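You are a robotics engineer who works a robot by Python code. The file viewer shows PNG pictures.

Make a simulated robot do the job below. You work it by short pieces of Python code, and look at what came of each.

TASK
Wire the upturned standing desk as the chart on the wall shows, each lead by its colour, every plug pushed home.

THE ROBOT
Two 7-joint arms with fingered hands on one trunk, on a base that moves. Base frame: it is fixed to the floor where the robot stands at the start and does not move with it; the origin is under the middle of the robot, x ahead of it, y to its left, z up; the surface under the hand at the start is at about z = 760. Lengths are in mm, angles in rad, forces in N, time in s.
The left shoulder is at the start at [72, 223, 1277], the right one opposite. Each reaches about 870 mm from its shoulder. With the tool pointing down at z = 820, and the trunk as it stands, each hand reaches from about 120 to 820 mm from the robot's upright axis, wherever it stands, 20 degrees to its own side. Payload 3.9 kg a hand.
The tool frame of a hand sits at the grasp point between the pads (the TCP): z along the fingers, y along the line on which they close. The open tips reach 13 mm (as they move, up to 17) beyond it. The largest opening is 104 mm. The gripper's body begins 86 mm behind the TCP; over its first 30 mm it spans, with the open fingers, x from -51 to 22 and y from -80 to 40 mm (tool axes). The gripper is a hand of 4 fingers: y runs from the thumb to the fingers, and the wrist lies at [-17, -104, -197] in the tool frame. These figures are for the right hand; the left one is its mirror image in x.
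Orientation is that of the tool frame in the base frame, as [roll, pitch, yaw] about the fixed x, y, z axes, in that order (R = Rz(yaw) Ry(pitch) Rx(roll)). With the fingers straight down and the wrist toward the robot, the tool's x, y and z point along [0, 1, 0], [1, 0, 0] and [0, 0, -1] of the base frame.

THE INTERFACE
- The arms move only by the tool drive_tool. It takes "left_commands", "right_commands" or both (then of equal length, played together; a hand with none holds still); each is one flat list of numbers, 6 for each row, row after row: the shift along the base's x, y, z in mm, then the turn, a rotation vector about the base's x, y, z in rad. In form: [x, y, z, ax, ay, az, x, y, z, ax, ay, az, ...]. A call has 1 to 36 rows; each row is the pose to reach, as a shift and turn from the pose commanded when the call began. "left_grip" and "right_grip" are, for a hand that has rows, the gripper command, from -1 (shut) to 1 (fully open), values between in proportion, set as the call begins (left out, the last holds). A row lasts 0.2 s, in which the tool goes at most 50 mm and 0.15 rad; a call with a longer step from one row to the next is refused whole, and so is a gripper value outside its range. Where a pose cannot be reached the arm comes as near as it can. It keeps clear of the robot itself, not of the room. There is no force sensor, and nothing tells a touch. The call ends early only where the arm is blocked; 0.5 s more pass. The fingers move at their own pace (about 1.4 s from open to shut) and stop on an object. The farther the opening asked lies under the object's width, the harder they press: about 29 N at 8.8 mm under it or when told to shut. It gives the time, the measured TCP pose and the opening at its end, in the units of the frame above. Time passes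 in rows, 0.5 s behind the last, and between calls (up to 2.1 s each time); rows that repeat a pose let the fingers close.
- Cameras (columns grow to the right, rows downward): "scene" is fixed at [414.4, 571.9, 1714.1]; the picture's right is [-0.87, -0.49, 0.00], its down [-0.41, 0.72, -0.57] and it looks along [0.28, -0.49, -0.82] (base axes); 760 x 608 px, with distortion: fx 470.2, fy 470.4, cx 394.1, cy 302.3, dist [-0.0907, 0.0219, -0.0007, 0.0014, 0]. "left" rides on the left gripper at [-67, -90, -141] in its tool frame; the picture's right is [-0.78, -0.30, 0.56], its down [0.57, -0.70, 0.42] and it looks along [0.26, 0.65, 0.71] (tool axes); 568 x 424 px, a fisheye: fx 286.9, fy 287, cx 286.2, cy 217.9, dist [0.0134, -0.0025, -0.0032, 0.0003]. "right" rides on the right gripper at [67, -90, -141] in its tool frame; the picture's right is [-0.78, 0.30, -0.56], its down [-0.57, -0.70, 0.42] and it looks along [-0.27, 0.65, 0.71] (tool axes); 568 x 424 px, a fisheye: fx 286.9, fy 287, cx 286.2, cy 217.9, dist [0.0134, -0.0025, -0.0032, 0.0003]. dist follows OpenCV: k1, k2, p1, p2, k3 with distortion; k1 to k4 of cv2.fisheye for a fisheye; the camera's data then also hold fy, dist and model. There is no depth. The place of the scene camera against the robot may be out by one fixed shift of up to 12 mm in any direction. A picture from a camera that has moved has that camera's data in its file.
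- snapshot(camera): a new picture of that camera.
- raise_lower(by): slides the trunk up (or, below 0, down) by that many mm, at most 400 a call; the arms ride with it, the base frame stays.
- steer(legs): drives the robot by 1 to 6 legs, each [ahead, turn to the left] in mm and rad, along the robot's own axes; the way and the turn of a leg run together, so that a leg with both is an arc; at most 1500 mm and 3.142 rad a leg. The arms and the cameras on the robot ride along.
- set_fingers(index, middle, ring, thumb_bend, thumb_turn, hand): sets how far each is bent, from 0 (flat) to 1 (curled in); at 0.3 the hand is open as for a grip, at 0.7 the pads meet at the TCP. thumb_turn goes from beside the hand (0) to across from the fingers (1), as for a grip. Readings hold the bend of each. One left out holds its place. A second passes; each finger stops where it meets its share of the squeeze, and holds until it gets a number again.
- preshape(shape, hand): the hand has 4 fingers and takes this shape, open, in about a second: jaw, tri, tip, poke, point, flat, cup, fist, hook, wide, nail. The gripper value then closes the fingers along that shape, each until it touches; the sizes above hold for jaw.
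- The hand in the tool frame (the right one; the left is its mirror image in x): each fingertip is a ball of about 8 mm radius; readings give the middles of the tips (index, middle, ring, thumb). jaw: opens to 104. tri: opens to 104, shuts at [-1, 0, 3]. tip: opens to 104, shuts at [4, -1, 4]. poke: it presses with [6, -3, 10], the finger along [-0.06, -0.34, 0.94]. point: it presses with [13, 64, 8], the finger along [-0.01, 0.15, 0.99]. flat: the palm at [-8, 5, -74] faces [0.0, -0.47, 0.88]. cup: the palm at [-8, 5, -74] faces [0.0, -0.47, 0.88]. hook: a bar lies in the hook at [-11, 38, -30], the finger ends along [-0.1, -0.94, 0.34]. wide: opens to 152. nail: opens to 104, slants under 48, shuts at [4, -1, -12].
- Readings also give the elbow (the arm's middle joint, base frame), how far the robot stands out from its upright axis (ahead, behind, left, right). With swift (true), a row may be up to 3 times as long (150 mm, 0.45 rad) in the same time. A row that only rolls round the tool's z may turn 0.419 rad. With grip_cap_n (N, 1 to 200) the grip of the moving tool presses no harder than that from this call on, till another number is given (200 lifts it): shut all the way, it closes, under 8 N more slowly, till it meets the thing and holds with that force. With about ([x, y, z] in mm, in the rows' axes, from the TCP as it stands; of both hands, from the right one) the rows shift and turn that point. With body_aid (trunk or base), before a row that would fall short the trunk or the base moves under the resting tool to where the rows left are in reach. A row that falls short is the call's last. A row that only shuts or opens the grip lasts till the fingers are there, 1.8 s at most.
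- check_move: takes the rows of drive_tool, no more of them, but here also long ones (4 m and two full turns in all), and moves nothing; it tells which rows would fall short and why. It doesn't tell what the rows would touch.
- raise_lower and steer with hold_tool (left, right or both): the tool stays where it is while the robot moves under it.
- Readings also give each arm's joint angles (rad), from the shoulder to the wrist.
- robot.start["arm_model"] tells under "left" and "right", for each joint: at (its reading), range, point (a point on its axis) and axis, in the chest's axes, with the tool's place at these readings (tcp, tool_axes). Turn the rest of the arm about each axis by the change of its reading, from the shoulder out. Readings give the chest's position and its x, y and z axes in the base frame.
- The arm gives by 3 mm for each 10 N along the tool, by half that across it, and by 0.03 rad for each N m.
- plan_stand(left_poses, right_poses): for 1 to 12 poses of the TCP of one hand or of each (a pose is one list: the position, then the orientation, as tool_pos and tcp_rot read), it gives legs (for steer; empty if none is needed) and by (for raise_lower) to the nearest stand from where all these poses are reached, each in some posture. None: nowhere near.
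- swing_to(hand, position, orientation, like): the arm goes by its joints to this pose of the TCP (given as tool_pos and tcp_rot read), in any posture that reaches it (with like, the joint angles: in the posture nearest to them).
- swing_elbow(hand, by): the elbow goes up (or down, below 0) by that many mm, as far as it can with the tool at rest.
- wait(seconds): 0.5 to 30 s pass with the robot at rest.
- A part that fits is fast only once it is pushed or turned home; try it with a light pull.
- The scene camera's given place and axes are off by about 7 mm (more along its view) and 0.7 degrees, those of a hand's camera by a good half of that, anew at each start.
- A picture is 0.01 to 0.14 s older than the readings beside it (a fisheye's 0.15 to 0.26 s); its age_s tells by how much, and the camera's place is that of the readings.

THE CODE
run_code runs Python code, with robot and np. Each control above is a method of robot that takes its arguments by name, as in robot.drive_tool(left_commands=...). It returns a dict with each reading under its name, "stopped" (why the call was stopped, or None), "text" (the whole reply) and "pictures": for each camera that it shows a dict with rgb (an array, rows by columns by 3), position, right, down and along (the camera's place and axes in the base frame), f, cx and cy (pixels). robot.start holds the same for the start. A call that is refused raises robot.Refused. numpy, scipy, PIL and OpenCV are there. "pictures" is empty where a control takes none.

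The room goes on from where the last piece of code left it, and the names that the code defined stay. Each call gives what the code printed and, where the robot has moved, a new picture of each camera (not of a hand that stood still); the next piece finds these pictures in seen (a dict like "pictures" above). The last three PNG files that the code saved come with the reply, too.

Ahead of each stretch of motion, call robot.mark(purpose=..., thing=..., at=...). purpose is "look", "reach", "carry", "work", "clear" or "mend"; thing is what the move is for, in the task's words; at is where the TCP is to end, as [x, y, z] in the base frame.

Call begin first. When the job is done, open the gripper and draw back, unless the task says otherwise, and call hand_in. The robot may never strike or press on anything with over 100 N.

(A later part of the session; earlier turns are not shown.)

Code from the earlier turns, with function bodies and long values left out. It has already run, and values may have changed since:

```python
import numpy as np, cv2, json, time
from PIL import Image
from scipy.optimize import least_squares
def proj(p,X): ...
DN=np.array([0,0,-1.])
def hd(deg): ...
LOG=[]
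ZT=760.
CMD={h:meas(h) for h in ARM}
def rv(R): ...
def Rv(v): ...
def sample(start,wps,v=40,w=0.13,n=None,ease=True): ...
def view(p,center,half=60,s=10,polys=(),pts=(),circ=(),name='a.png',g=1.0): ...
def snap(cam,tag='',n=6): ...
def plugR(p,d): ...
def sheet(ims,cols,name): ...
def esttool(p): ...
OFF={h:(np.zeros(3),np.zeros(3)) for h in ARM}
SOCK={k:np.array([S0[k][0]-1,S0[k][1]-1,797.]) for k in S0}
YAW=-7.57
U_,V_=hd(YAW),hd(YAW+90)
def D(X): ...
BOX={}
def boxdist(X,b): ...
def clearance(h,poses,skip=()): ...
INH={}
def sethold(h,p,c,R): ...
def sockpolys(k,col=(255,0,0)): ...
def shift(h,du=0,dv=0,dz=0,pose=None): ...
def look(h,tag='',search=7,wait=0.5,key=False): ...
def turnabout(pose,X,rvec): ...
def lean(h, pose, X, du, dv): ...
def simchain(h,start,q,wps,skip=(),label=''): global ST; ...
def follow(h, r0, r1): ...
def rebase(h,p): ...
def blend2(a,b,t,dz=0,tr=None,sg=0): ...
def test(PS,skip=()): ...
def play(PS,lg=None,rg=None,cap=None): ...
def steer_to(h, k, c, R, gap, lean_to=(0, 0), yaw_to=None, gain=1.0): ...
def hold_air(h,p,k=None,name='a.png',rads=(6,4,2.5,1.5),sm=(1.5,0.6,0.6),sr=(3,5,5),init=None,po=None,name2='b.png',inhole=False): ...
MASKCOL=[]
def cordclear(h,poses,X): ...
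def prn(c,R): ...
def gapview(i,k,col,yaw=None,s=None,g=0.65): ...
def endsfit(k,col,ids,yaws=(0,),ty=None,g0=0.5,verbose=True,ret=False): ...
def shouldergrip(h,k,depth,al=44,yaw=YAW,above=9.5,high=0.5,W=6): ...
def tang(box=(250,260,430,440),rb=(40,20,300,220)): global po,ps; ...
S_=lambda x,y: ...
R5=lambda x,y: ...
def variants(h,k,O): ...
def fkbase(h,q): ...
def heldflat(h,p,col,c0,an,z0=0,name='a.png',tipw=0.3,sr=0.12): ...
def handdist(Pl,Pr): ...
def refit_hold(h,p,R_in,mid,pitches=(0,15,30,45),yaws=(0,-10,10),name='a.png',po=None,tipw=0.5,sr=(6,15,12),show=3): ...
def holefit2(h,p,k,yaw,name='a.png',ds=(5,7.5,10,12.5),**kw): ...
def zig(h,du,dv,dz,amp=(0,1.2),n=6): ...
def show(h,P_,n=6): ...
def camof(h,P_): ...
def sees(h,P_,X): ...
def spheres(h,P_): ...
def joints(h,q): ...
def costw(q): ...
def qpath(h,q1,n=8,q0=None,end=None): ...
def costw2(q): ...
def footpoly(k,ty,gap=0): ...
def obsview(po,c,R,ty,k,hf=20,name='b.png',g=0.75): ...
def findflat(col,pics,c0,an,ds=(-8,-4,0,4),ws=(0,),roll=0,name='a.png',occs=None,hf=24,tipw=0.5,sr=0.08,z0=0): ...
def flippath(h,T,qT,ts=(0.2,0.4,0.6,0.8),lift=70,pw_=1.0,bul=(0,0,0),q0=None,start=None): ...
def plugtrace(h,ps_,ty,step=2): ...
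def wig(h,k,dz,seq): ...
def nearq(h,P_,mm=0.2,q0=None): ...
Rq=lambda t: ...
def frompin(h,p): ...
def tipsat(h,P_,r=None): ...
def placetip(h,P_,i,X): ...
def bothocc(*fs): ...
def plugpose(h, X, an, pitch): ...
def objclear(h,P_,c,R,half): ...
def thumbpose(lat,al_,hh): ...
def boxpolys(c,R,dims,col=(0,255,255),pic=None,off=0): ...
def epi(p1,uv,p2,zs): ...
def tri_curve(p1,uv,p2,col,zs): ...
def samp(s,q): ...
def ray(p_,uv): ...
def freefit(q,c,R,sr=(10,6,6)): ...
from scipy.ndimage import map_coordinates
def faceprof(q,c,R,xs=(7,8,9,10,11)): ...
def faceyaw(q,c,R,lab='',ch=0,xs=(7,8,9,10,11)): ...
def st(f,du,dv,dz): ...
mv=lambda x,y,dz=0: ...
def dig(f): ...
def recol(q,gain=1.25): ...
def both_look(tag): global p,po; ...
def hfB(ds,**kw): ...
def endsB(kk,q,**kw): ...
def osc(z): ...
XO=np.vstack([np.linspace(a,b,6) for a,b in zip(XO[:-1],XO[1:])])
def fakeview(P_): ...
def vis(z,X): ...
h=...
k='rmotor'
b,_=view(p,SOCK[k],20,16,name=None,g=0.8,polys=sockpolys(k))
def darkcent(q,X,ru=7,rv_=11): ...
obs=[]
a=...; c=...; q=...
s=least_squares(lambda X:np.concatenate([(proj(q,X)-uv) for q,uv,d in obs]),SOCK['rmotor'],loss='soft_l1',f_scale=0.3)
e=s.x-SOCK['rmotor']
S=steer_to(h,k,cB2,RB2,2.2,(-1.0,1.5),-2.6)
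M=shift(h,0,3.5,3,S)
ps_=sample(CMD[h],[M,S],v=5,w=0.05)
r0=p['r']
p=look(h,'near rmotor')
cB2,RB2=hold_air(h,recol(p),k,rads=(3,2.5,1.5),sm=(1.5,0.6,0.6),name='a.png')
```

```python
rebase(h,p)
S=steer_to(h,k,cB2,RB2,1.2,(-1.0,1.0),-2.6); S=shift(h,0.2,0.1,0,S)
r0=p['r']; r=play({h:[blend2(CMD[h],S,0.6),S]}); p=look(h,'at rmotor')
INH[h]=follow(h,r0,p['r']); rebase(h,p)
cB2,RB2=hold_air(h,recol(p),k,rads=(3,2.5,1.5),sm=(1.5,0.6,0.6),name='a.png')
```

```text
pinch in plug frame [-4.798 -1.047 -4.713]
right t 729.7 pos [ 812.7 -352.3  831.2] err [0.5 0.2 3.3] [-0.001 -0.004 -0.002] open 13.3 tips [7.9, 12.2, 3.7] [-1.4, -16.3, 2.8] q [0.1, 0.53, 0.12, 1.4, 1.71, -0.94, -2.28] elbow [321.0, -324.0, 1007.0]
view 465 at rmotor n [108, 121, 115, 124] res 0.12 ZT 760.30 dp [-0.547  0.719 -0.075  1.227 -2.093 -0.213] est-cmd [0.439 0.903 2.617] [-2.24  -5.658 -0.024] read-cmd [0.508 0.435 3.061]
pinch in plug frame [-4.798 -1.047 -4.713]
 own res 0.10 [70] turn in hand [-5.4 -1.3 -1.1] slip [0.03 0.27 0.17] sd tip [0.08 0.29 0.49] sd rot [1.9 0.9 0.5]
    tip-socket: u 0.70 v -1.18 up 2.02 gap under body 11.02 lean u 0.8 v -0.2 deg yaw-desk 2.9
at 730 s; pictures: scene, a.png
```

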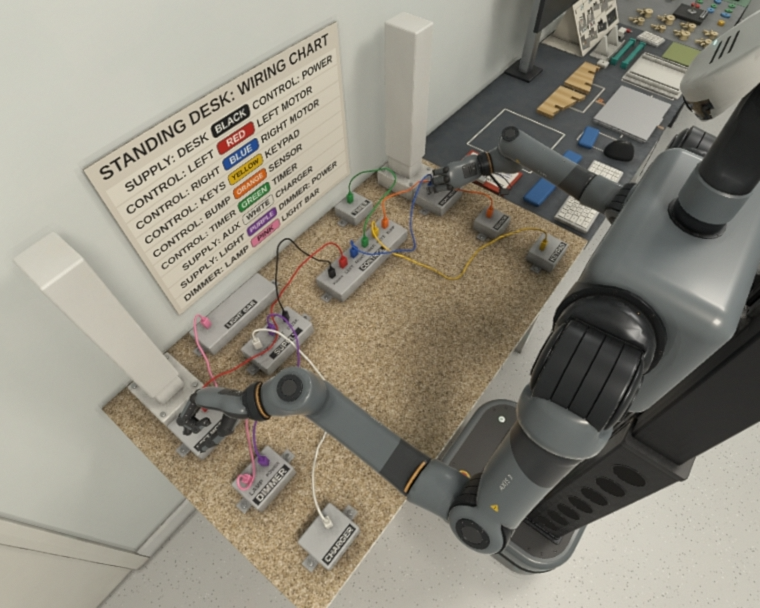

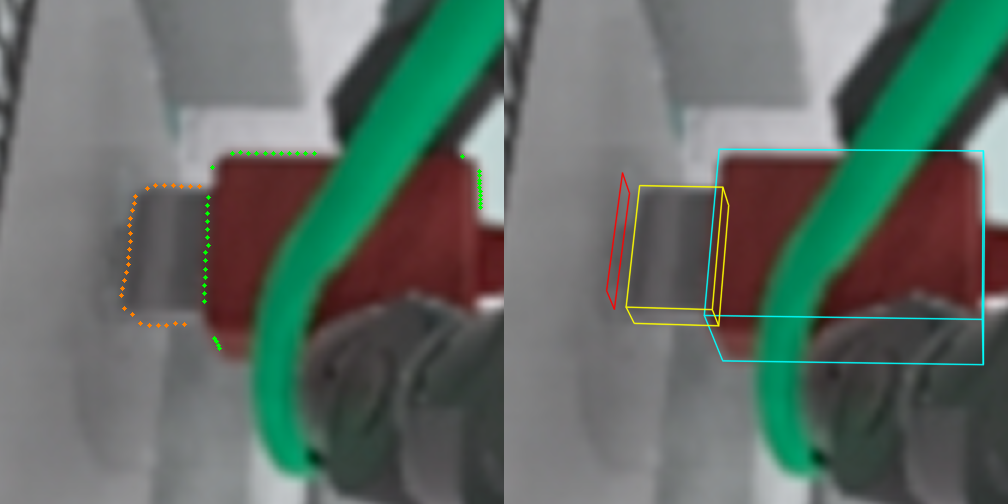

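```python
rebase(h,p)
X=SOCK[k]-OFF[h][0]
seq=[(-0.5,1.4,-0.7,0),(-0.5,1.3,-2.0,-0.4),(-1.2,1.0,-2.8,-0.8),(0.2,1.5,-3.5,-1.2),(-0.5,1.1,-4.4,-1.2)]
robot.mark(purpose='work',thing='push blue plug into RIGHT MOTOR',at=(CMD[h][0]-[0,0,11]).round().tolist())
r0=p['r']; r=play({h:[turnabout(shift(h,*s[:3]),X,np.radians([0,0,s[3]])) for s in seq]}); p=look(h,'B2 enter')
INH[h]=follow(h,r0,p['r']); rebase(h,p)
cB2,RB2=hold_air(h,recol(p),k,rads=(3,2.5,1.5),sm=(1.5,0.6,0.6),name='a.png')
```

```text
pinch in plug frame [-4.765 -0.772 -4.539]
right t 731.7 pos [ 812.8 -349.3  826.4] err [0.9 2.  2.9] [ 0.001 -0.003 -0.003] open 13.3 tips [7.9, 12.2, 3.7] [-2.8, -16.0, 2.6] q [0.09, 0.52, 0.11, 1.41, 1.7, -0.91, -2.27] elbow [320.0, -319.0, 1006.0]
view 466 B2 enter n [101, 114, 110, 117] res 0.12 ZT 760.30 dp [-0.379  0.182 -0.299  0.113 -1.333  0.4  ] est-cmd [0.457 1.963 2.285] [ 2.604 -3.279 -1.384] read-cmd [1.149 2.168 2.561]
pinch in plug frame [-4.765 -0.772 -4.539]
 own res 0.10 [38] turn in hand [-2.4  2.3  0.2] slip [ 0.49 -0.36  0.33] sd tip [0.18 0.43 1.03] sd rot [2.3 2.1 0.9]
    tip-socket: u -1.20 v -0.62 up -1.10 gap under body 7.90 lean u -1.4 v -4.8 deg yaw-desk 4.5
at 732 s; pictures: scene, right, a.png
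```

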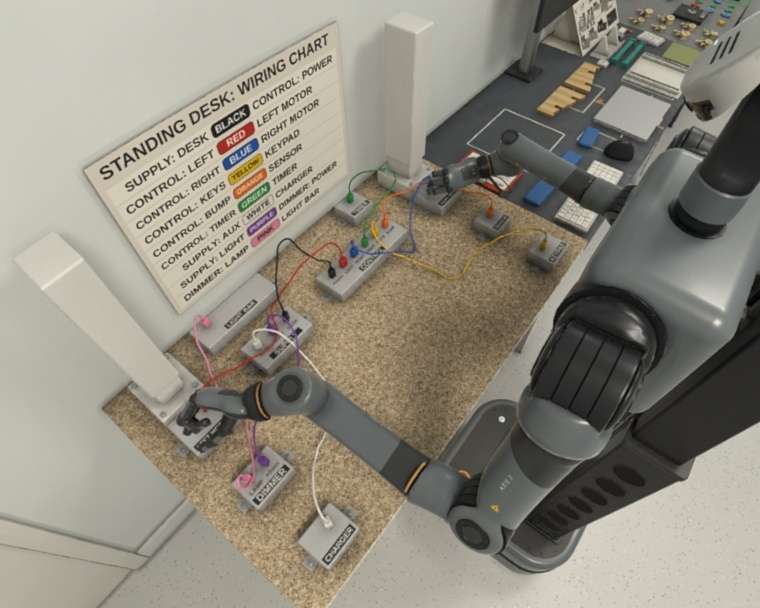

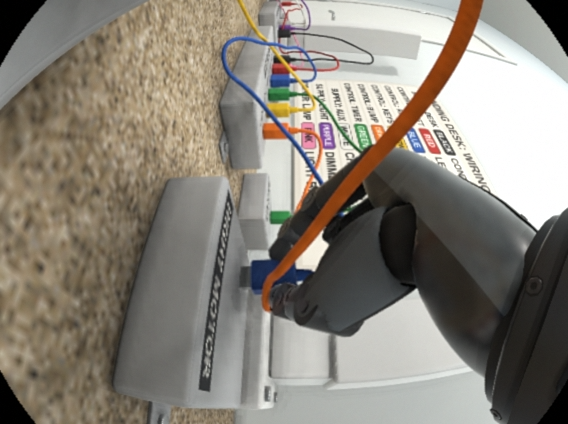

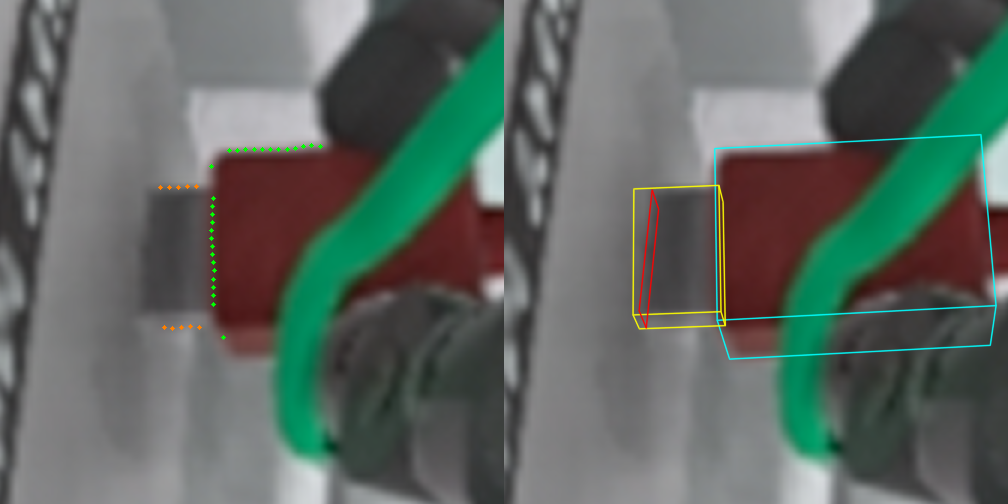

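```python
X=SOCK[k]-OFF[h][0]
for dv_ in (0,2.5,4.5):
    P_=shift(h,2,-4,-9,lean(h,CMD[h],X,0,dv_)); clearance(h,[P_]); print([(nm,(D(X_)).round().tolist(),round(X_[2]-ZT)) for nm,X_,r_ in spheres(h,P_) if nm=='cam'],(camof(h,P_)[0]-[0,0,ZT]).round())
print(BOX['sensor'],D(SOCK['sensor']))
```

```text
clear: [('thumbIP', (10.8, 'rmotor', 0)), ('cam', (13.7, 'sensor', 0)), ('idxDIP', (16.9, 'rmotor', 0)), ('thumbbase', (23.5, 'rmotor', 0)), ('idxPIP', (30.8, 'rmotor', 0))]
 ik: maxerr 0.0 0.000 minmargin 0.69 qend [ 0.116  0.495  0.136  1.345  1.696 -0.942 -2.316] elbow [ 327. -316. 1004.]
[('cam', [679.0, -333.0], 59)] [ 642. -412.   58.]
 clear: [('thumbIP', (9.2, 'rmotor', 0)), ('cam', (12.2, 'sensor', 0)), ('idxDIP', (18.2, 'rmotor', 0)), ('thumbbase', (21.2, 'rmotor', 0)), ('idxPIP', (32.5, 'rmotor', 0))]
 ik: maxerr 0.0 0.000 minmargin 0.67 qend [ 0.129  0.486  0.161  1.308  1.732 -0.973 -2.334] elbow [ 331. -315. 1004.]
[('cam', [679.0, -335.0], 55)] [ 642. -414.   55.]
 clear: [('thumbIP', (8.0, 'rmotor', 0)), ('cam', (11.3, 'sensor', 0)), ('idxDIP', (19.1, 'rmotor', 0)), ('thumbbase', (19.4, 'rmotor', 0)), ('idxPIP', (33.8, 'rmotor', 0))]
 ik: maxerr 0.0 0.000 minmargin 0.66 qend [ 0.14   0.481  0.18   1.277  1.76  -0.999 -2.347] elbow [ 334. -314. 1005.]
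[('cam', [679.0, -336.0], 52)] [ 642. -415.   52.]
(633, 706, -310, -227, 36) [ 676.856 -265.579]
at 732 s; pictures: none, as the robot has not moved
```

```python
P1=lean(h,CMD[h],X,0,2.3); P2=shift(h,0.2,-0.4,0,lean(h,CMD[h],X,0,4.5))
sv=CMD[h]; CMD[h]=P2; ps_=[P1,P2]+zig(h,1.5,-2.6,6.5,amp=(0.9,0.4),n=6); CMD[h]=sv
r=play({h:ps_},cap=21); p=look(h,'B2 push')
def hfR(ds,**kw): return holefit2(h,recol(p),k,YAW,ds=ds,name='a.png',**kw)
c2,R2=hfR((1.5,3,4.5,6))
```

```text
BAD None
right t 734.0 pos [ 812.3 -352.2  824.2] err [-0.5  4.6  7.2] [ 0.008 -0.004  0.002] open 9.6 tips [7.9, 14.2, 4.5] [-4.5, -13.2, 2.2] q [0.13, 0.5, 0.16, 1.31, 1.78, -0.98, -2.32] elbow [331.0, -316.0, 1004.0]
view 467 B2 push n [105, 119, 114, 120, 5, 4, 4] res 0.14 ZT 760.30 dp [ 0.533 -0.198  0.362 -0.956 -0.684 -1.302] est-cmd [0.353 4.53  7.151] [ 6.253 -5.564  2.823] read-cmd [-0.734  4.577  7.08 ]
  467 depth 1.77 off [-0.1 -0.2] lean [-3.8 -1.4] yaw 0.8 defl(u,v,z) [-1.3  4.4  7.1] res 0.10 [38] tips [[-3.8, 14.3, -5.2], [-3.9, -15.8, -3.1]]
at 735 s; pictures: scene, right, a.png
```

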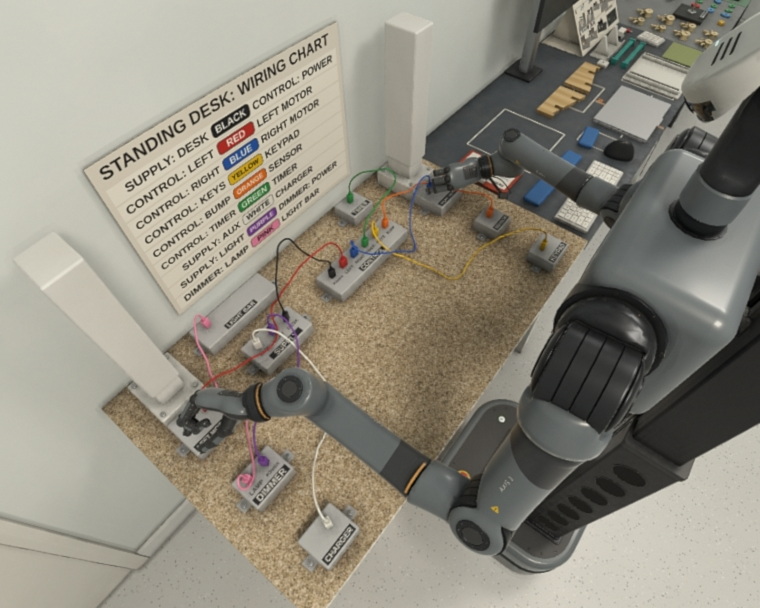

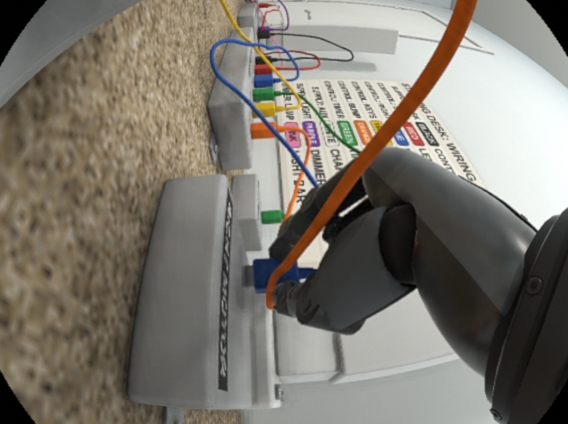

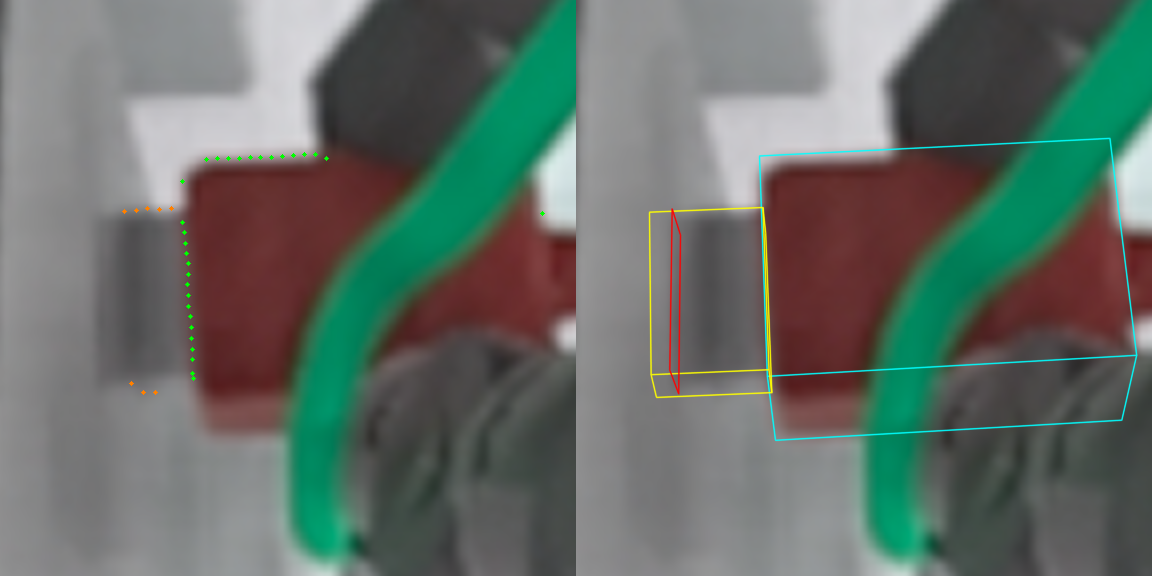

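```python
r=play({h:zig(h,-0.2,-1.6,5.0,amp=(1.2,0.3),n=6)},cap=22); p=look(h,'B2 push2')
c2,R2=hfR((2.5,4,5.5,7))
```

```text
BAD None
right t 736.2 pos [ 814.6 -353.9  820.6] err [2.2 4.4 8.6] [ 0.008 -0.007  0.002] open 9.9 tips [8.4, 14.8, 5.0] [-6.3, -10.4, 0.7] q [0.13, 0.49, 0.17, 1.29, 1.78, -0.99, -2.34] elbow [333.0, -318.0, 1008.0]
view 468 B2 push2 n [99, 115, 112, 114, 4] res 0.12 ZT 760.31 dp [-1.231 -0.142  0.559 -0.414 -1.386 -0.235] est-cmd [0.827 5.079 9.205] [ 6.868 -9.516  1.802] read-cmd [2.175 4.437 8.58 ]
  468 depth 1.87 off [ 0.1 -0.4] lean [-0.7 -2.3] yaw -0.8 defl(u,v,z) [1.6 4.7 8.6] res 0.13 [37] tips [[-1.0, 13.9, -3.8], [-4.1, -15.3, -1.0]]
at 737 s; pictures: scene, a.png
```

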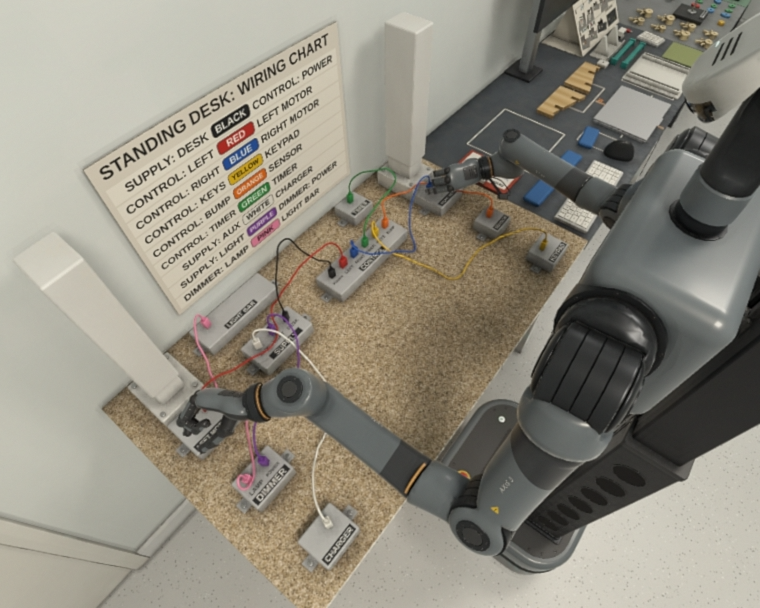

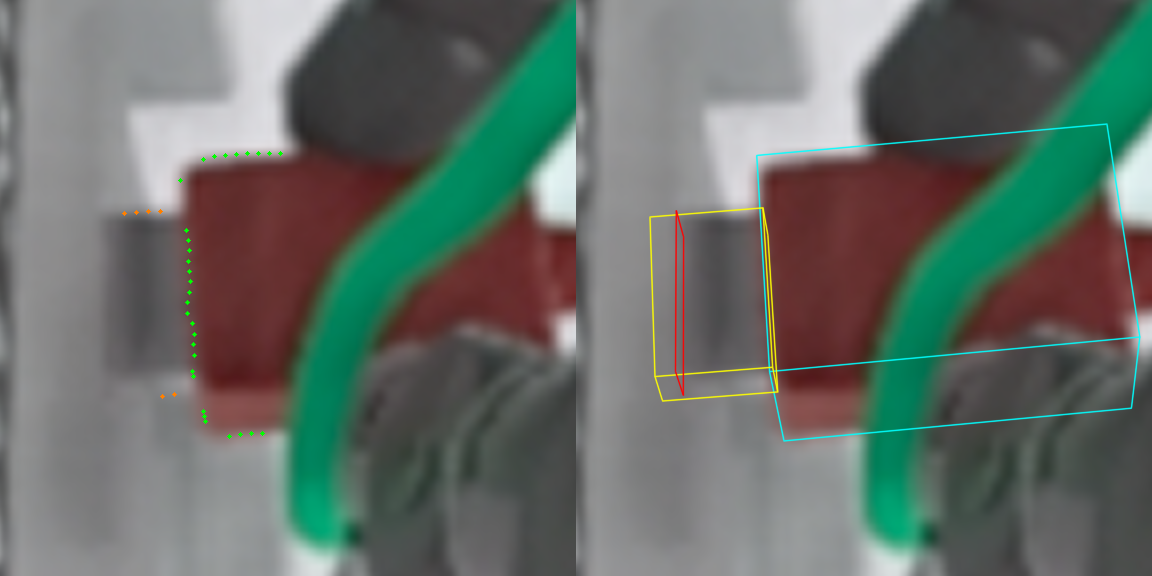

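```python
for i in list(range(271,286))+list(range(338,346))+list(range(462,469)):
    q=LOG[i]
    if q['cam']=='right' and 'cmd' in q:
        t_,R_=esttool(q); d=t_-q['cmd'][0]; w=rv(R_@q['cmd'][1].T)*1e3
        print(i,q['tag'],'defl u %.1f v %.1f z %.1f'%(d@U_,d@V_,d[2]),'rot u %.0f v %.0f z %.0f'%(w@U_,w@V_,w[2]),q['r']['right_fingertips'][0],q['r']['right_fingertips'][3],q['r']['right_opening'],np.round(q['r']['right_bend'],2).tolist() if not isinstance(q['r']['right_bend'],dict) else q['r']['right_bend'])
ps=snap('scene','stuck'); a,_=view(ps,SOCK['rmotor']+[-80,0,30],60,7,name=None,g=0.9)
b=cv2.resize(p['rgb'],(1125,840),interpolation=cv2.INTER_CUBIC)
Image.fromarray(np.hstack([a,b])).save('a.png'); print((p['position']-[0,0,ZT]).round(1),D(p['position']))
```

```text
271 over sensor defl u 1.2 v 0.3 z 0.4 rot u -4 v -3 z 1 [8.1, 10.4, 3.8] [-2.8, -10.9, 2.9] 5.0 [0.68, 1.0, 1.0, 0.69, 1.0]
273 at sensor defl u -0.1 v 0.5 z 0.9 rot u -2 v 1 z 4 [8.1, 10.4, 3.8] [-2.8, -10.9, 2.9] 5.0 [0.68, 1.0, 1.0, 0.69, 1.0]
274 at sensor defl u 0.6 v 0.6 z 1.2 rot u -1 v -3 z 4 [8.1, 10.4, 3.8] [-2.8, -10.9, 2.9] 5.0 [0.68, 1.0, 1.0, 0.69, 1.0]
276 O2 enter defl u 1.2 v 1.4 z 1.2 rot u -1 v -4 z 3 [8.1, 10.4, 3.8] [-4.1, -9.7, 2.2] 3.9 [0.68, 1.0, 1.0, 0.69, 1.0]
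277 O2 push defl u 1.8 v 2.7 z 5.8 rot u -3 v -12 z 3 [7.0, 10.9, 5.6] [-5.9, -6.6, 1.4] 4.4 [0.67, 1.0, 1.0, 0.69, 1.0]
278 O2 rock defl u 2.3 v 3.2 z 6.5 rot u -2 v -16 z 4 [7.0, 10.9, 5.6] [-5.9, -6.6, 1.4] 4.6 [0.67, 1.0, 1.0, 0.69, 1.0]
279 O2 rock2 defl u 2.6 v 3.7 z 7.9 rot u -3 v -20 z 3 [7.0, 10.9, 5.6] [-7.2, -4.9, -0.4] 4.2 [0.67, 1.0, 1.0, 0.69, 1.0]
280 O2 rock3 defl u 3.6 v 4.1 z 8.9 rot u -4 v -21 z 3 [8.6, 11.2, 4.1] [-8.0, -5.5, 0.2] 4.1 [0.66, 1.0, 1.0, 0.7, 1.0]
281 O2 sweep defl u 5.0 v 4.2 z 7.5 rot u -2 v -23 z 7 [8.6, 11.2, 4.1] [-7.4, -4.6, 0.1] 4.1 [0.65, 1.0, 1.0, 0.7, 1.0]
282 O2 press defl u 5.1 v 3.9 z 8.6 rot u -3 v -26 z 7 [8.1, 12.8, 4.8] [-7.4, -4.6, 0.1] 4.2 [0.65, 1.0, 1.0, 0.7, 1.0]
283 O2 home defl u 5.1 v 4.1 z 10.0 rot u -4 v -28 z 7 [8.1, 12.8, 4.8] [-7.2, -2.6, 0.2] 4.2 [0.65, 1.0, 1.0, 0.7, 1.0]
285 after sensor defl u -0.3 v 0.6 z 0.6 rot u -1 v -3 z 3 [8.8, 20.3, 4.2] [0.1, -21.7, 2.7] 28.6 [0.6, 0.93, 0.95, 0.59, 1.0]
338 pre keypad defl u -0.4 v 0.5 z 1.7 rot u -1 v -2 z -1 [8.5, 12.2, 4.7] [-1.2, -15.6, 2.8] 10.8 [0.67, 1.0, 1.0, 0.65, 1.0]
340 over keypad defl u -0.2 v 0.7 z 1.1 rot u 2 v -1 z -3 [8.5, 12.2, 4.7] [-1.2, -15.6, 2.8] 10.8 [0.67, 1.0, 1.0, 0.65, 1.0]
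341 Y2 enter defl u -0.6 v 0.8 z 2.8 rot u 2 v -3 z -2 [8.0, 11.0, 3.7] [-1.5, -12.8, 1.9] 10.9 [0.67, 1.0, 1.0, 0.65, 1.0]
342 Y2 push defl u -1.0 v 4.1 z 6.8 rot u 8 v -6 z 0 [8.5, 11.6, 3.9] [-2.1, -10.2, 1.2] 9.6 [0.66, 1.0, 1.0, 0.66, 1.0]
343 Y2 push2 defl u -1.8 v 3.8 z 6.0 rot u 9 v -4 z 2 [8.2, 13.5, 4.6] [-1.3, -11.5, 0.9] 10.3 [0.66, 1.0, 1.0, 0.65, 1.0]
344 Y2 home defl u -2.8 v 3.7 z 6.7 rot u 11 v -4 z -0 [8.2, 13.4, 4.9] [-3.2, -10.0, 1.4] 10.3 [0.65, 1.0, 1.0, 0.65, 1.0]
345 after keypad defl u 0.7 v 0.8 z 2.3 rot u 2 v -1 z -3 [9.7, 19.7, 4.7] [-1.5, -20.6, 2.5] 26.0 [0.6, 0.93, 0.95, 0.59, 1.0]
462 B2 held defl u 0.4 v -0.1 z 2.9 rot u -1 v -2 z -4 [8.3, 11.4, 4.0] [-0.8, -17.9, 2.6] 13.1 [0.67, 0.96, 0.99, 0.64, 1.0]
463 over rmotor defl u 0.8 v 1.0 z 2.0 rot u 2 v 5 z -0 [7.9, 12.2, 3.7] [0.6, -18.2, 2.8] 13.3 [0.66, 1.0, 1.0, 0.64, 1.0]
464 near rmotor defl u 0.5 v 1.8 z 1.9 rot u -1 v 4 z -1 [7.9, 12.2, 3.7] [-1.4, -16.3, 2.8] 13.3 [0.66, 1.0, 1.0, 0.64, 1.0]
465 at rmotor defl u 0.3 v 1.0 z 2.6 rot u -1 v -6 z -0 [7.9, 12.2, 3.7] [-1.4, -16.3, 2.8] 13.3 [0.66, 1.0, 1.0, 0.64, 1.0]
466 B2 enter defl u 0.2 v 2.0 z 2.3 rot u 3 v -3 z -1 [7.9, 12.2, 3.7] [-3.6, -15.5, 1.6] 11.6 [0.66, 1.0, 1.0, 0.65, 1.0]
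467 B2 push defl u -0.2 v 4.5 z 7.1 rot u 7 v -5 z 3 [7.9, 14.2, 4.5] [-4.5, -13.2, 2.2] 9.6 [0.64, 1.0, 1.0, 0.66, 1.0]
468 B2 push2 defl u 0.2 v 5.1 z 9.2 rot u 8 v -9 z 2 [8.4, 14.8, 5.0] [-6.3, -10.4, 0.7] 9.9 [0.63, 1.0, 1.0, 0.66, 1.0]
[ 647.2 -409.4   57.6] [ 695.459 -320.607]
at 737 s; pictures: a.png
```

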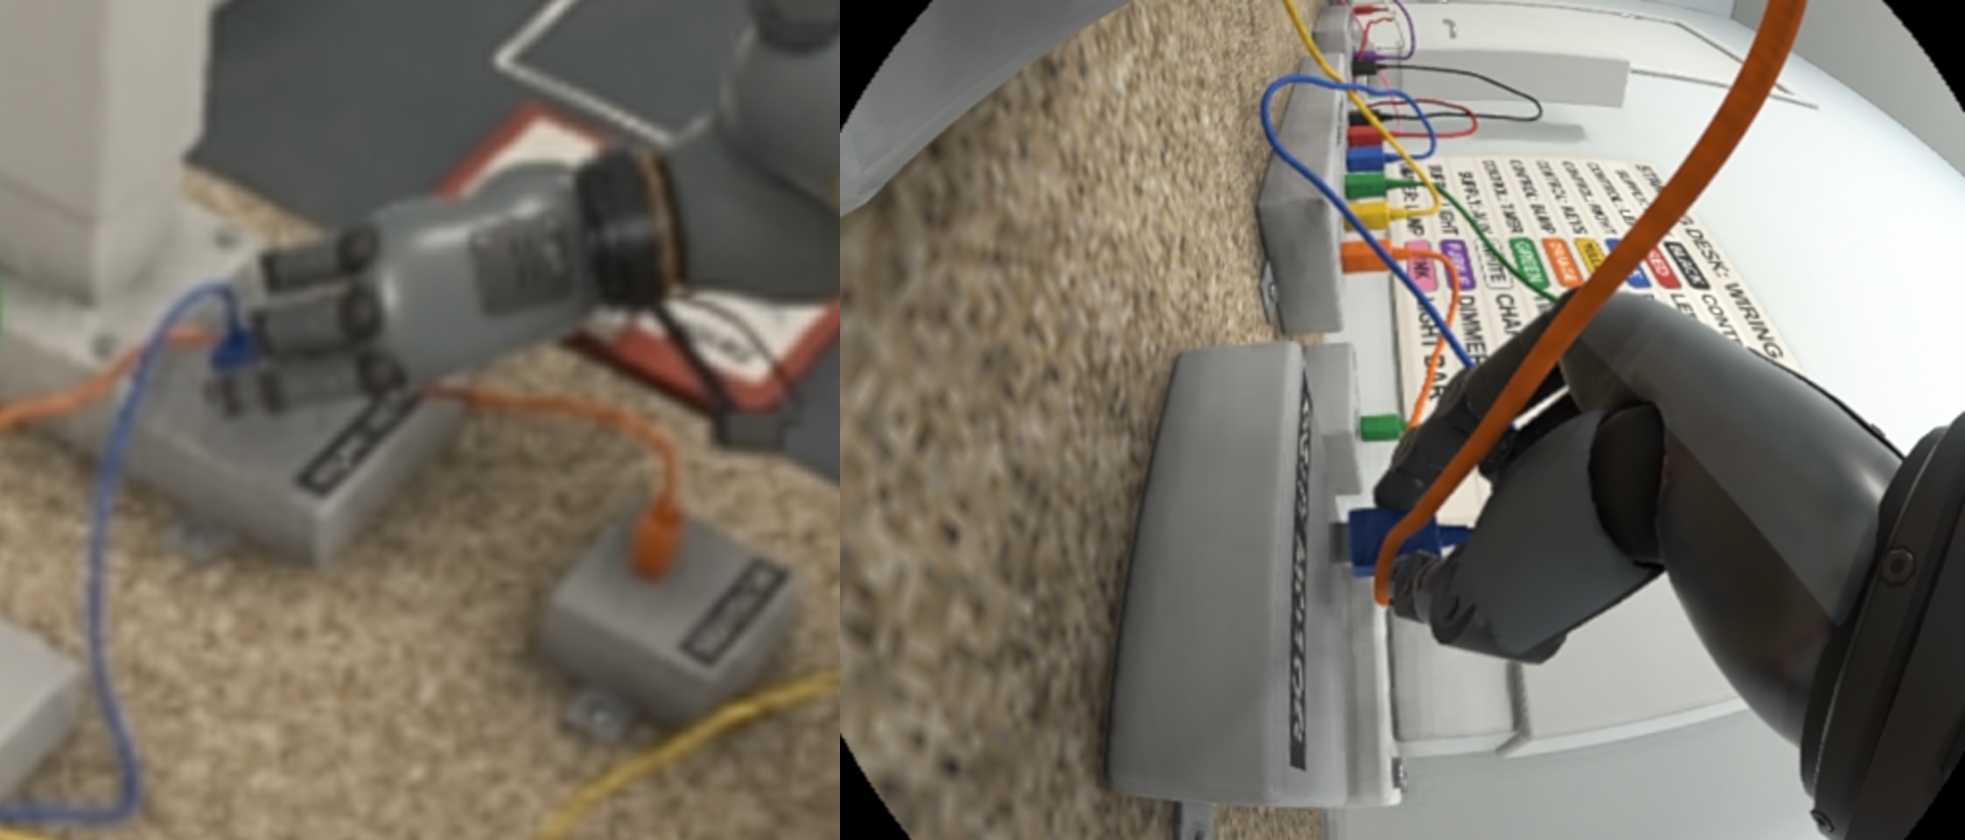

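```python
X=SOCK[k]-(np.array(ST[h+'_tool_pos'])-CMD[h][0])
P1=shift(h,0.3,0,1.5,lean(h,CMD[h],X,0,2)); P2=shift(h,0.8,0,1.2,lean(h,CMD[h],X,0,4))
sv=CMD[h]; CMD[h]=P2; ps_=[P1,P2]+zig(h,0.6,-0.3,2.0,amp=(1.0,0.8),n=4); CMD[h]=sv
clearance(h,[shift(h,0,0,-1,P2)])
r=play({h:ps_},cap=22); p=look(h,'B2 push3')
c2,R2=hfR((2,3.5,5,7))
```

```text
clear: [('thumbIP', (2.9, 'rmotor', 0)), ('cam', (9.6, 'sensor', 0)), ('thumbbase', (13.1, 'rmotor', 0)), ('idxDIP', (18.4, 'rmotor', 0)), ('idxPIP', (33.8, 'rmotor', 0))]
 ik: maxerr 0.0 0.000 minmargin 0.62 qend [ 0.185  0.468  0.227  1.177  1.807 -1.064 -2.383] elbow [ 345. -310. 1006.]
BAD None
right t 738.1 pos [ 814.4 -354.5  820.5] err [0.9 6.  9.6] [ 0.008 -0.011  0.003] open 10.2 tips [8.2, 15.5, 4.7] [-5.7, -9.7, 0.6] q [0.17, 0.48, 0.2, 1.21, 1.84, -1.04, -2.37] elbow [342.0, -314.0, 1007.0]
view 470 B2 push3 n [105, 119, 115, 119, 5, 5] res 0.14 ZT 760.31 dp [-0.481  0.178 -0.032 -0.686 -0.952  0.33 ] est-cmd [0.442 5.206 9.849] [  7.354 -12.929   3.257] read-cmd [0.95  6.002 9.473]
  470 depth 1.91 off [ 0.2 -0.5] lean [-2.3 -0.1] yaw 1.0 defl(u,v,z) [0.2 6.1 9.5] res 0.15 [35] tips [[-1.9, 13.8, -3.3], [-3.4, -15.2, -1.7]]
at 739 s; pictures: scene, right, a.png
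```

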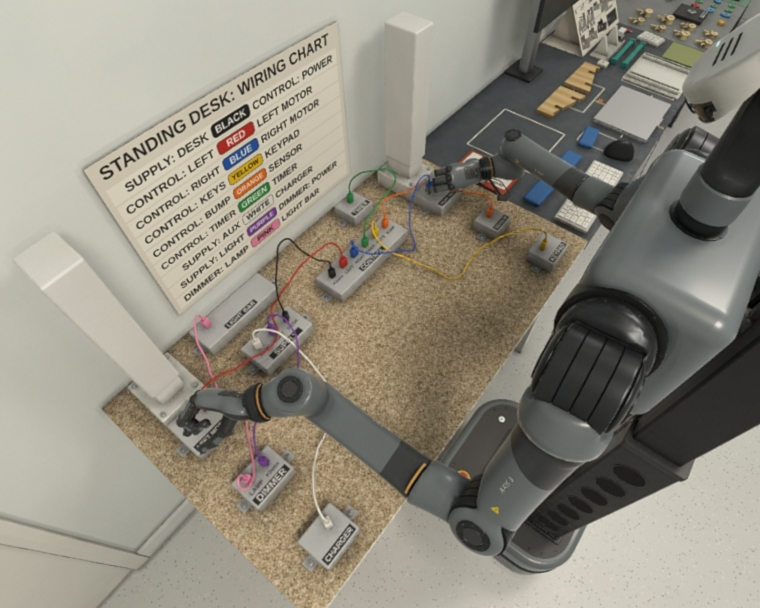

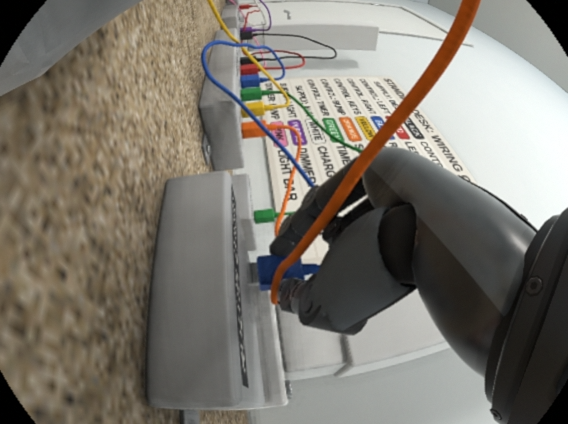

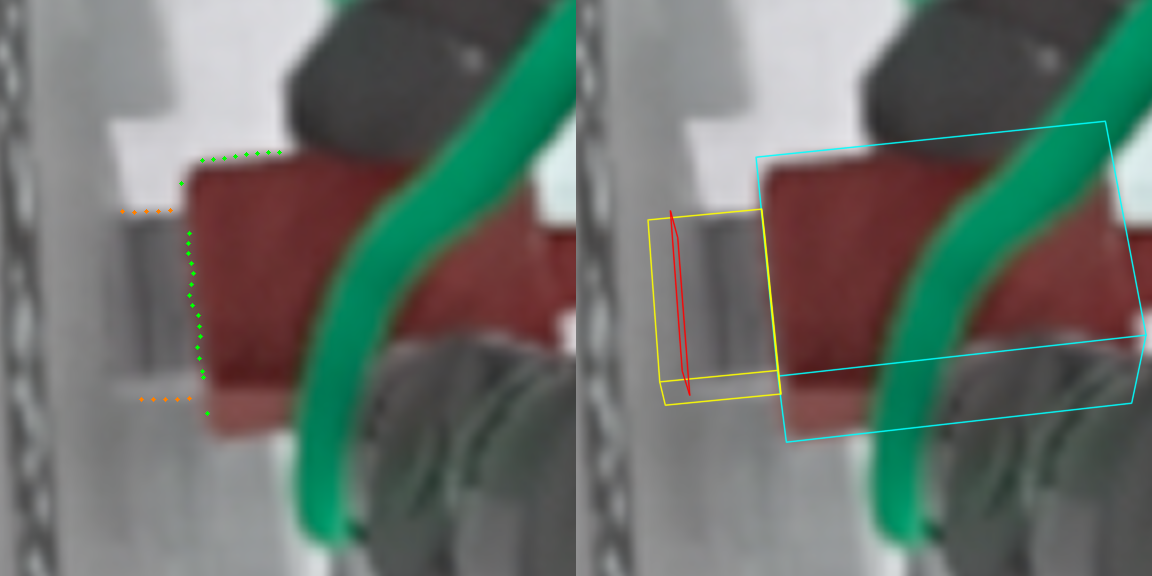

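```python
t_,Rt=esttool(p); Tt=t_+np.array(p['r'][h+'_fingertips'])@Rt.T; mid=(Tt[0]+Tt[3])/2
X=SOCK[k]-(t_-CMD[h][0])
U1=shift(h,0,2.0,4.8,lean(h,CMD[h],X,0,-2.5))
dfl=np.array([0.5,3.0,5.0]); Xp=mid-dfl; Xs=SOCK[k]-dfl
def stp(f): return turnabout(lean(h,U1,Xp,-7*f,0),Xs,np.radians([0,0,-4*f]))
ps_=[blend2(CMD[h],U1,0.5),U1,stp(0.3),stp(0.65),stp(1)]
for P_ in (CMD[h],U1,stp(1),shift(h,1,-3,-7,stp(1))):
    c_=camof(h,(P_[0]+(dfl if P_ is not CMD[h] else t_-CMD[h][0]),P_[1]))[0]; print(D(c_).round(),round(c_[2]-ZT),'to sensor box %.0f'%boxdist(c_,BOX['sensor']))
cordclear(h,[(stp(1)[0]+dfl-[0,0,7],stp(1)[1])],XO[-30:])
robot.mark(purpose='mend',thing='blue plug stuck in RIGHT MOTOR',at=stp(1)[0].round().tolist())
if test({h:ps_}):
    r=play({h:ps_},cap=13); p=look(h,'B2 turned')
    c2,R2=hfR((1,2,3.5))
```

```text
[ 692. -323.] 53 to sensor box 22
[ 692. -323.] 57 to sensor box 24
[ 688. -311.] 77 to sensor box 41
[ 689. -314.] 70 to sensor box 34
 cord clearance [('palm', (7, 0)), ('thumbbase', (11, 0)), ('palm2', (16, 0)), ('flange', (28, 0)), ('cam', (35, 0))]
right
 clear: [('thumbIP', (5.1, 'rmotor', 0)), ('cam', (9.6, 'sensor', 0)), ('thumbbase', (15.5, 'rmotor', 0)), ('idxDIP', (19.3, 'rmotor', 0)), ('idxPIP', (34.5, 'rmotor', 0))]
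 ik: maxerr 0.0 0.000 minmargin 0.63 qend [ 0.139  0.453  0.185  1.342  1.603 -0.962 -2.106] elbow [ 333. -306. 1001.]
  5 rows; every row is in reach
BAD None
right t 740.3 pos [ 814.2 -355.3  822.2] err [0.3 2.  6.1] [ 0.005 -0.009 -0.002] open 9.3 tips [7.8, 15.7, 5.5] [-5.0, -11.6, 1.9] q [0.11, 0.54, 0.09, 1.38, 1.71, -0.88, -2.1] elbow [323.0, -324.0, 1010.0]
view 471 B2 turned n [120, 122, 114, 123, 9, 5, 7] res 0.12 ZT 760.31 dp [-0.484  0.269  0.055  0.211 -0.22   1.574] est-cmd [0.725 2.587 6.616] [ 3.947 -9.346  0.143] read-cmd [0.324 1.956 6.128]
  471 depth 2.09 off [-0.1 -0.2] lean [-6.8  1.8] yaw 0.3 defl(u,v,z) [0.1 2.  6.1] res 0.09 [40] tips [[-2.3, 14.8, -2.8], [-3.9, -15.5, -3.4]]
at 741 s; pictures: scene, right, a.png
```

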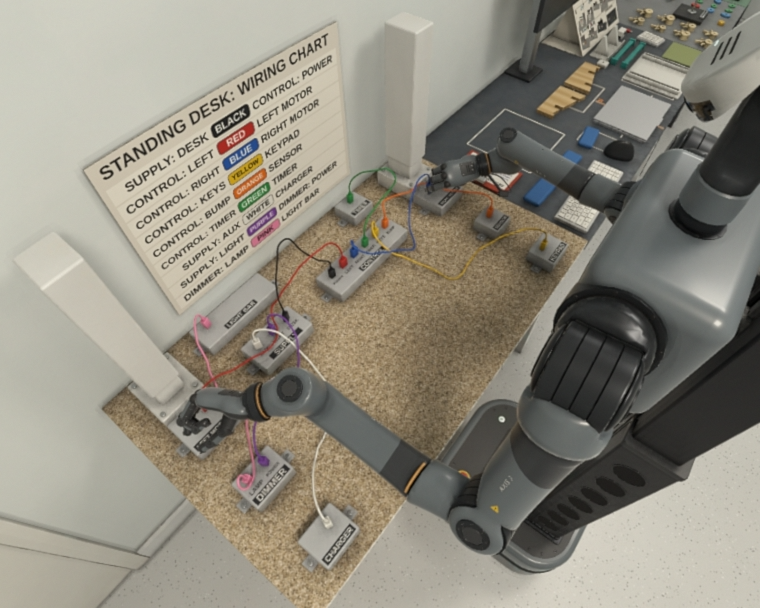

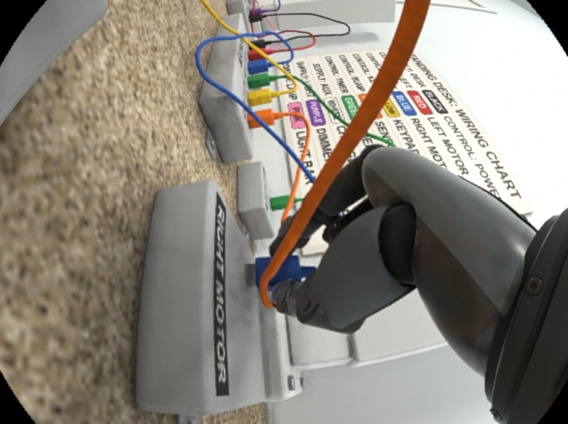

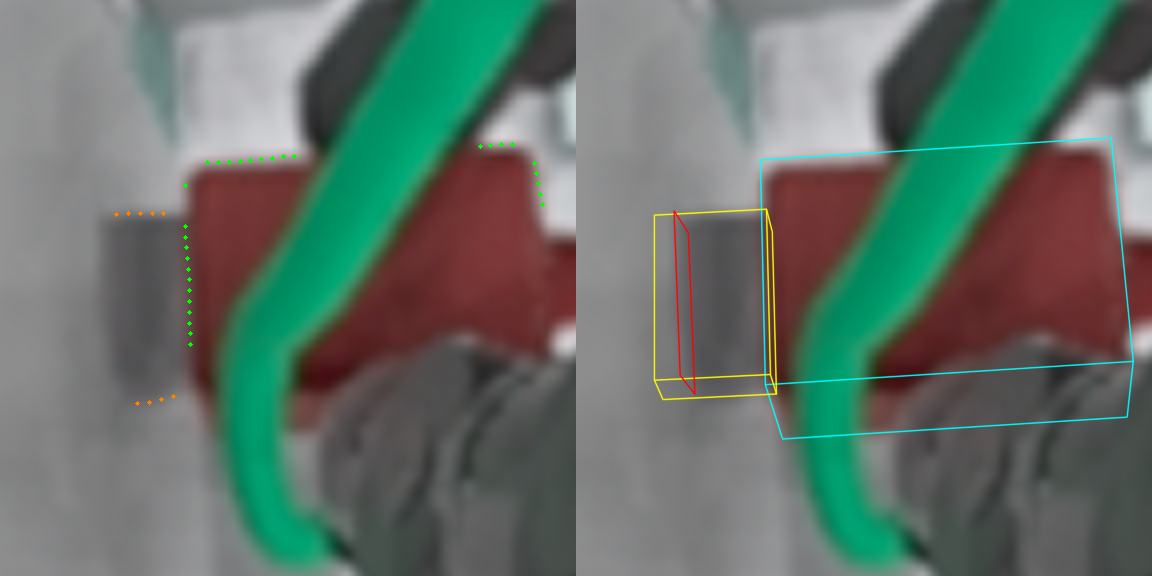

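```python
ps=snap('scene','lean',n=12)
ims=[]
def axisline(c,R): return [(np.array([c+R[:,0]*22,c-R[:,0]*40]),(255,255,0))]
R0=plugR(DN,hd(YAW)); c0=SOCK[k]+[0,0,9-2.1+13.75]
for c_,R_ in ((None,None),(c2,R2),(c0,R0)):
    ims.append(view(ps,c0+[0,0,10],16,18,name=None,g=0.8,polys=[] if c_ is None else boxpolys(c_,R_,'flat',pic=ps)+axisline(c_,R_))[0])
c1=SOCK['c_right']+[0,0,13.9]; c3=SOCK['sensor']+[0,0,13.9]
ims+= [view(ps,c1+[0,0,10],16,18,name=None,g=0.8,polys=boxpolys(c1,R0,'flat',pic=ps)+axisline(c1,R0))[0],view(ps,c3+[0,0,10],16,18,name=None,g=0.8,polys=axisline(c3,R0))[0]]
sheet(ims,3,'a.png')
```

```text
at 741 s; pictures: a.png
```

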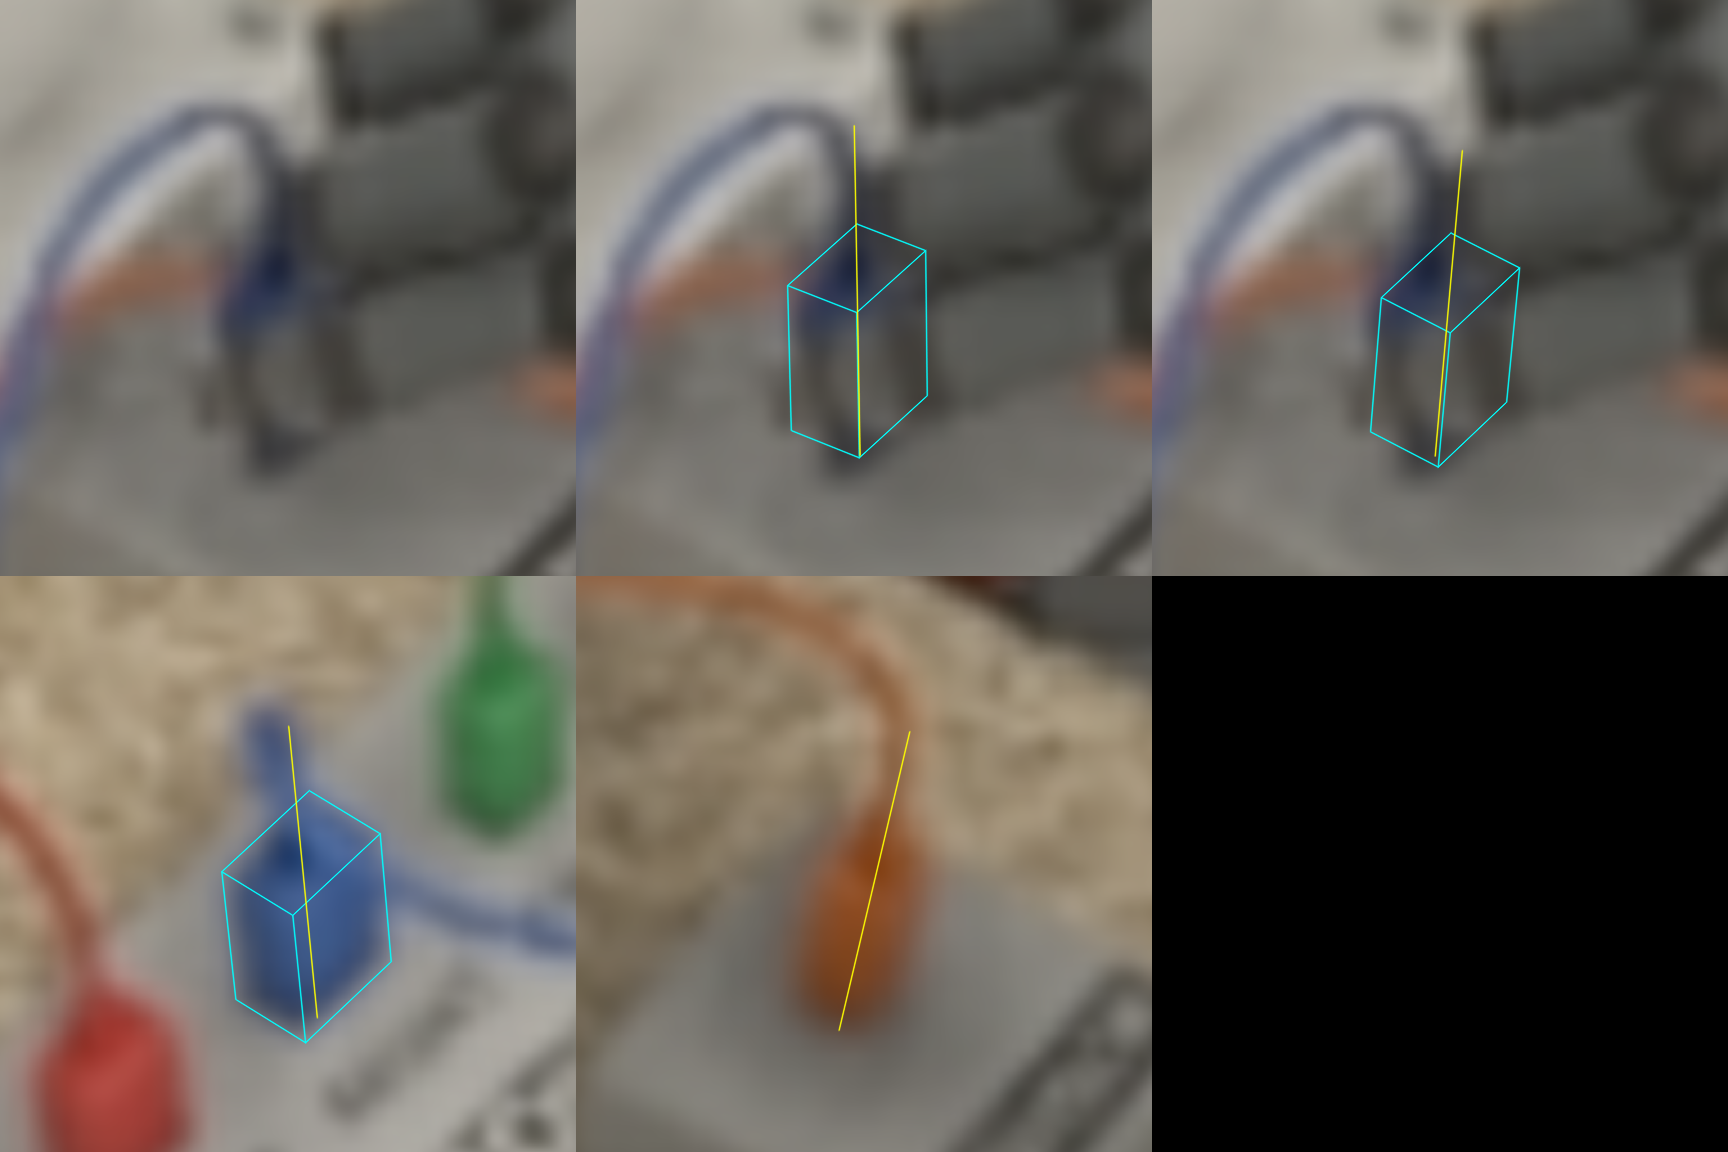

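```python
robot.mark(purpose='work',thing='push blue plug into RIGHT MOTOR',at=(CMD[h][0]-[3,0,7]).round().tolist())
r=play({h:[shift(h,-1.5,0.2,0),shift(h,-3.2,0.4,0),shift(h,-3.0,0.2,-0.5)]},cap=13); p=look(h,'B2 upright')
c2,R2=hfR((2,3,4.5))
```

```text
BAD None
right t 741.7 pos [ 811.8 -354.7  821.2] err [0.9 2.  5.6] [ 0.005 -0.009 -0.002] open 9.3 tips [7.8, 15.7, 5.5] [-5.0, -11.6, 1.9] q [0.11, 0.54, 0.1, 1.38, 1.71, -0.88, -2.1] elbow [323.0, -326.0, 1008.0]
view 473 B2 upright n [117, 117, 112, 120, 9, 5, 7] res 0.12 ZT 760.31 dp [ 0.298 -0.458  0.388 -0.019  0.559  1.   ] est-cmd [1.549 2.021 6.411] [ 4.098 -9.927  0.424] read-cmd [0.872 1.963 5.628]
  473 depth 2.72 off [0.  0.1] lean [-2.   3.2] yaw 0.5 defl(u,v,z) [0.6 2.1 5.6] res 0.14 [38] tips [[-2.0, 14.9, -2.8], [-4.4, -15.4, -3.5]]
at 742 s; pictures: scene, a.png
```

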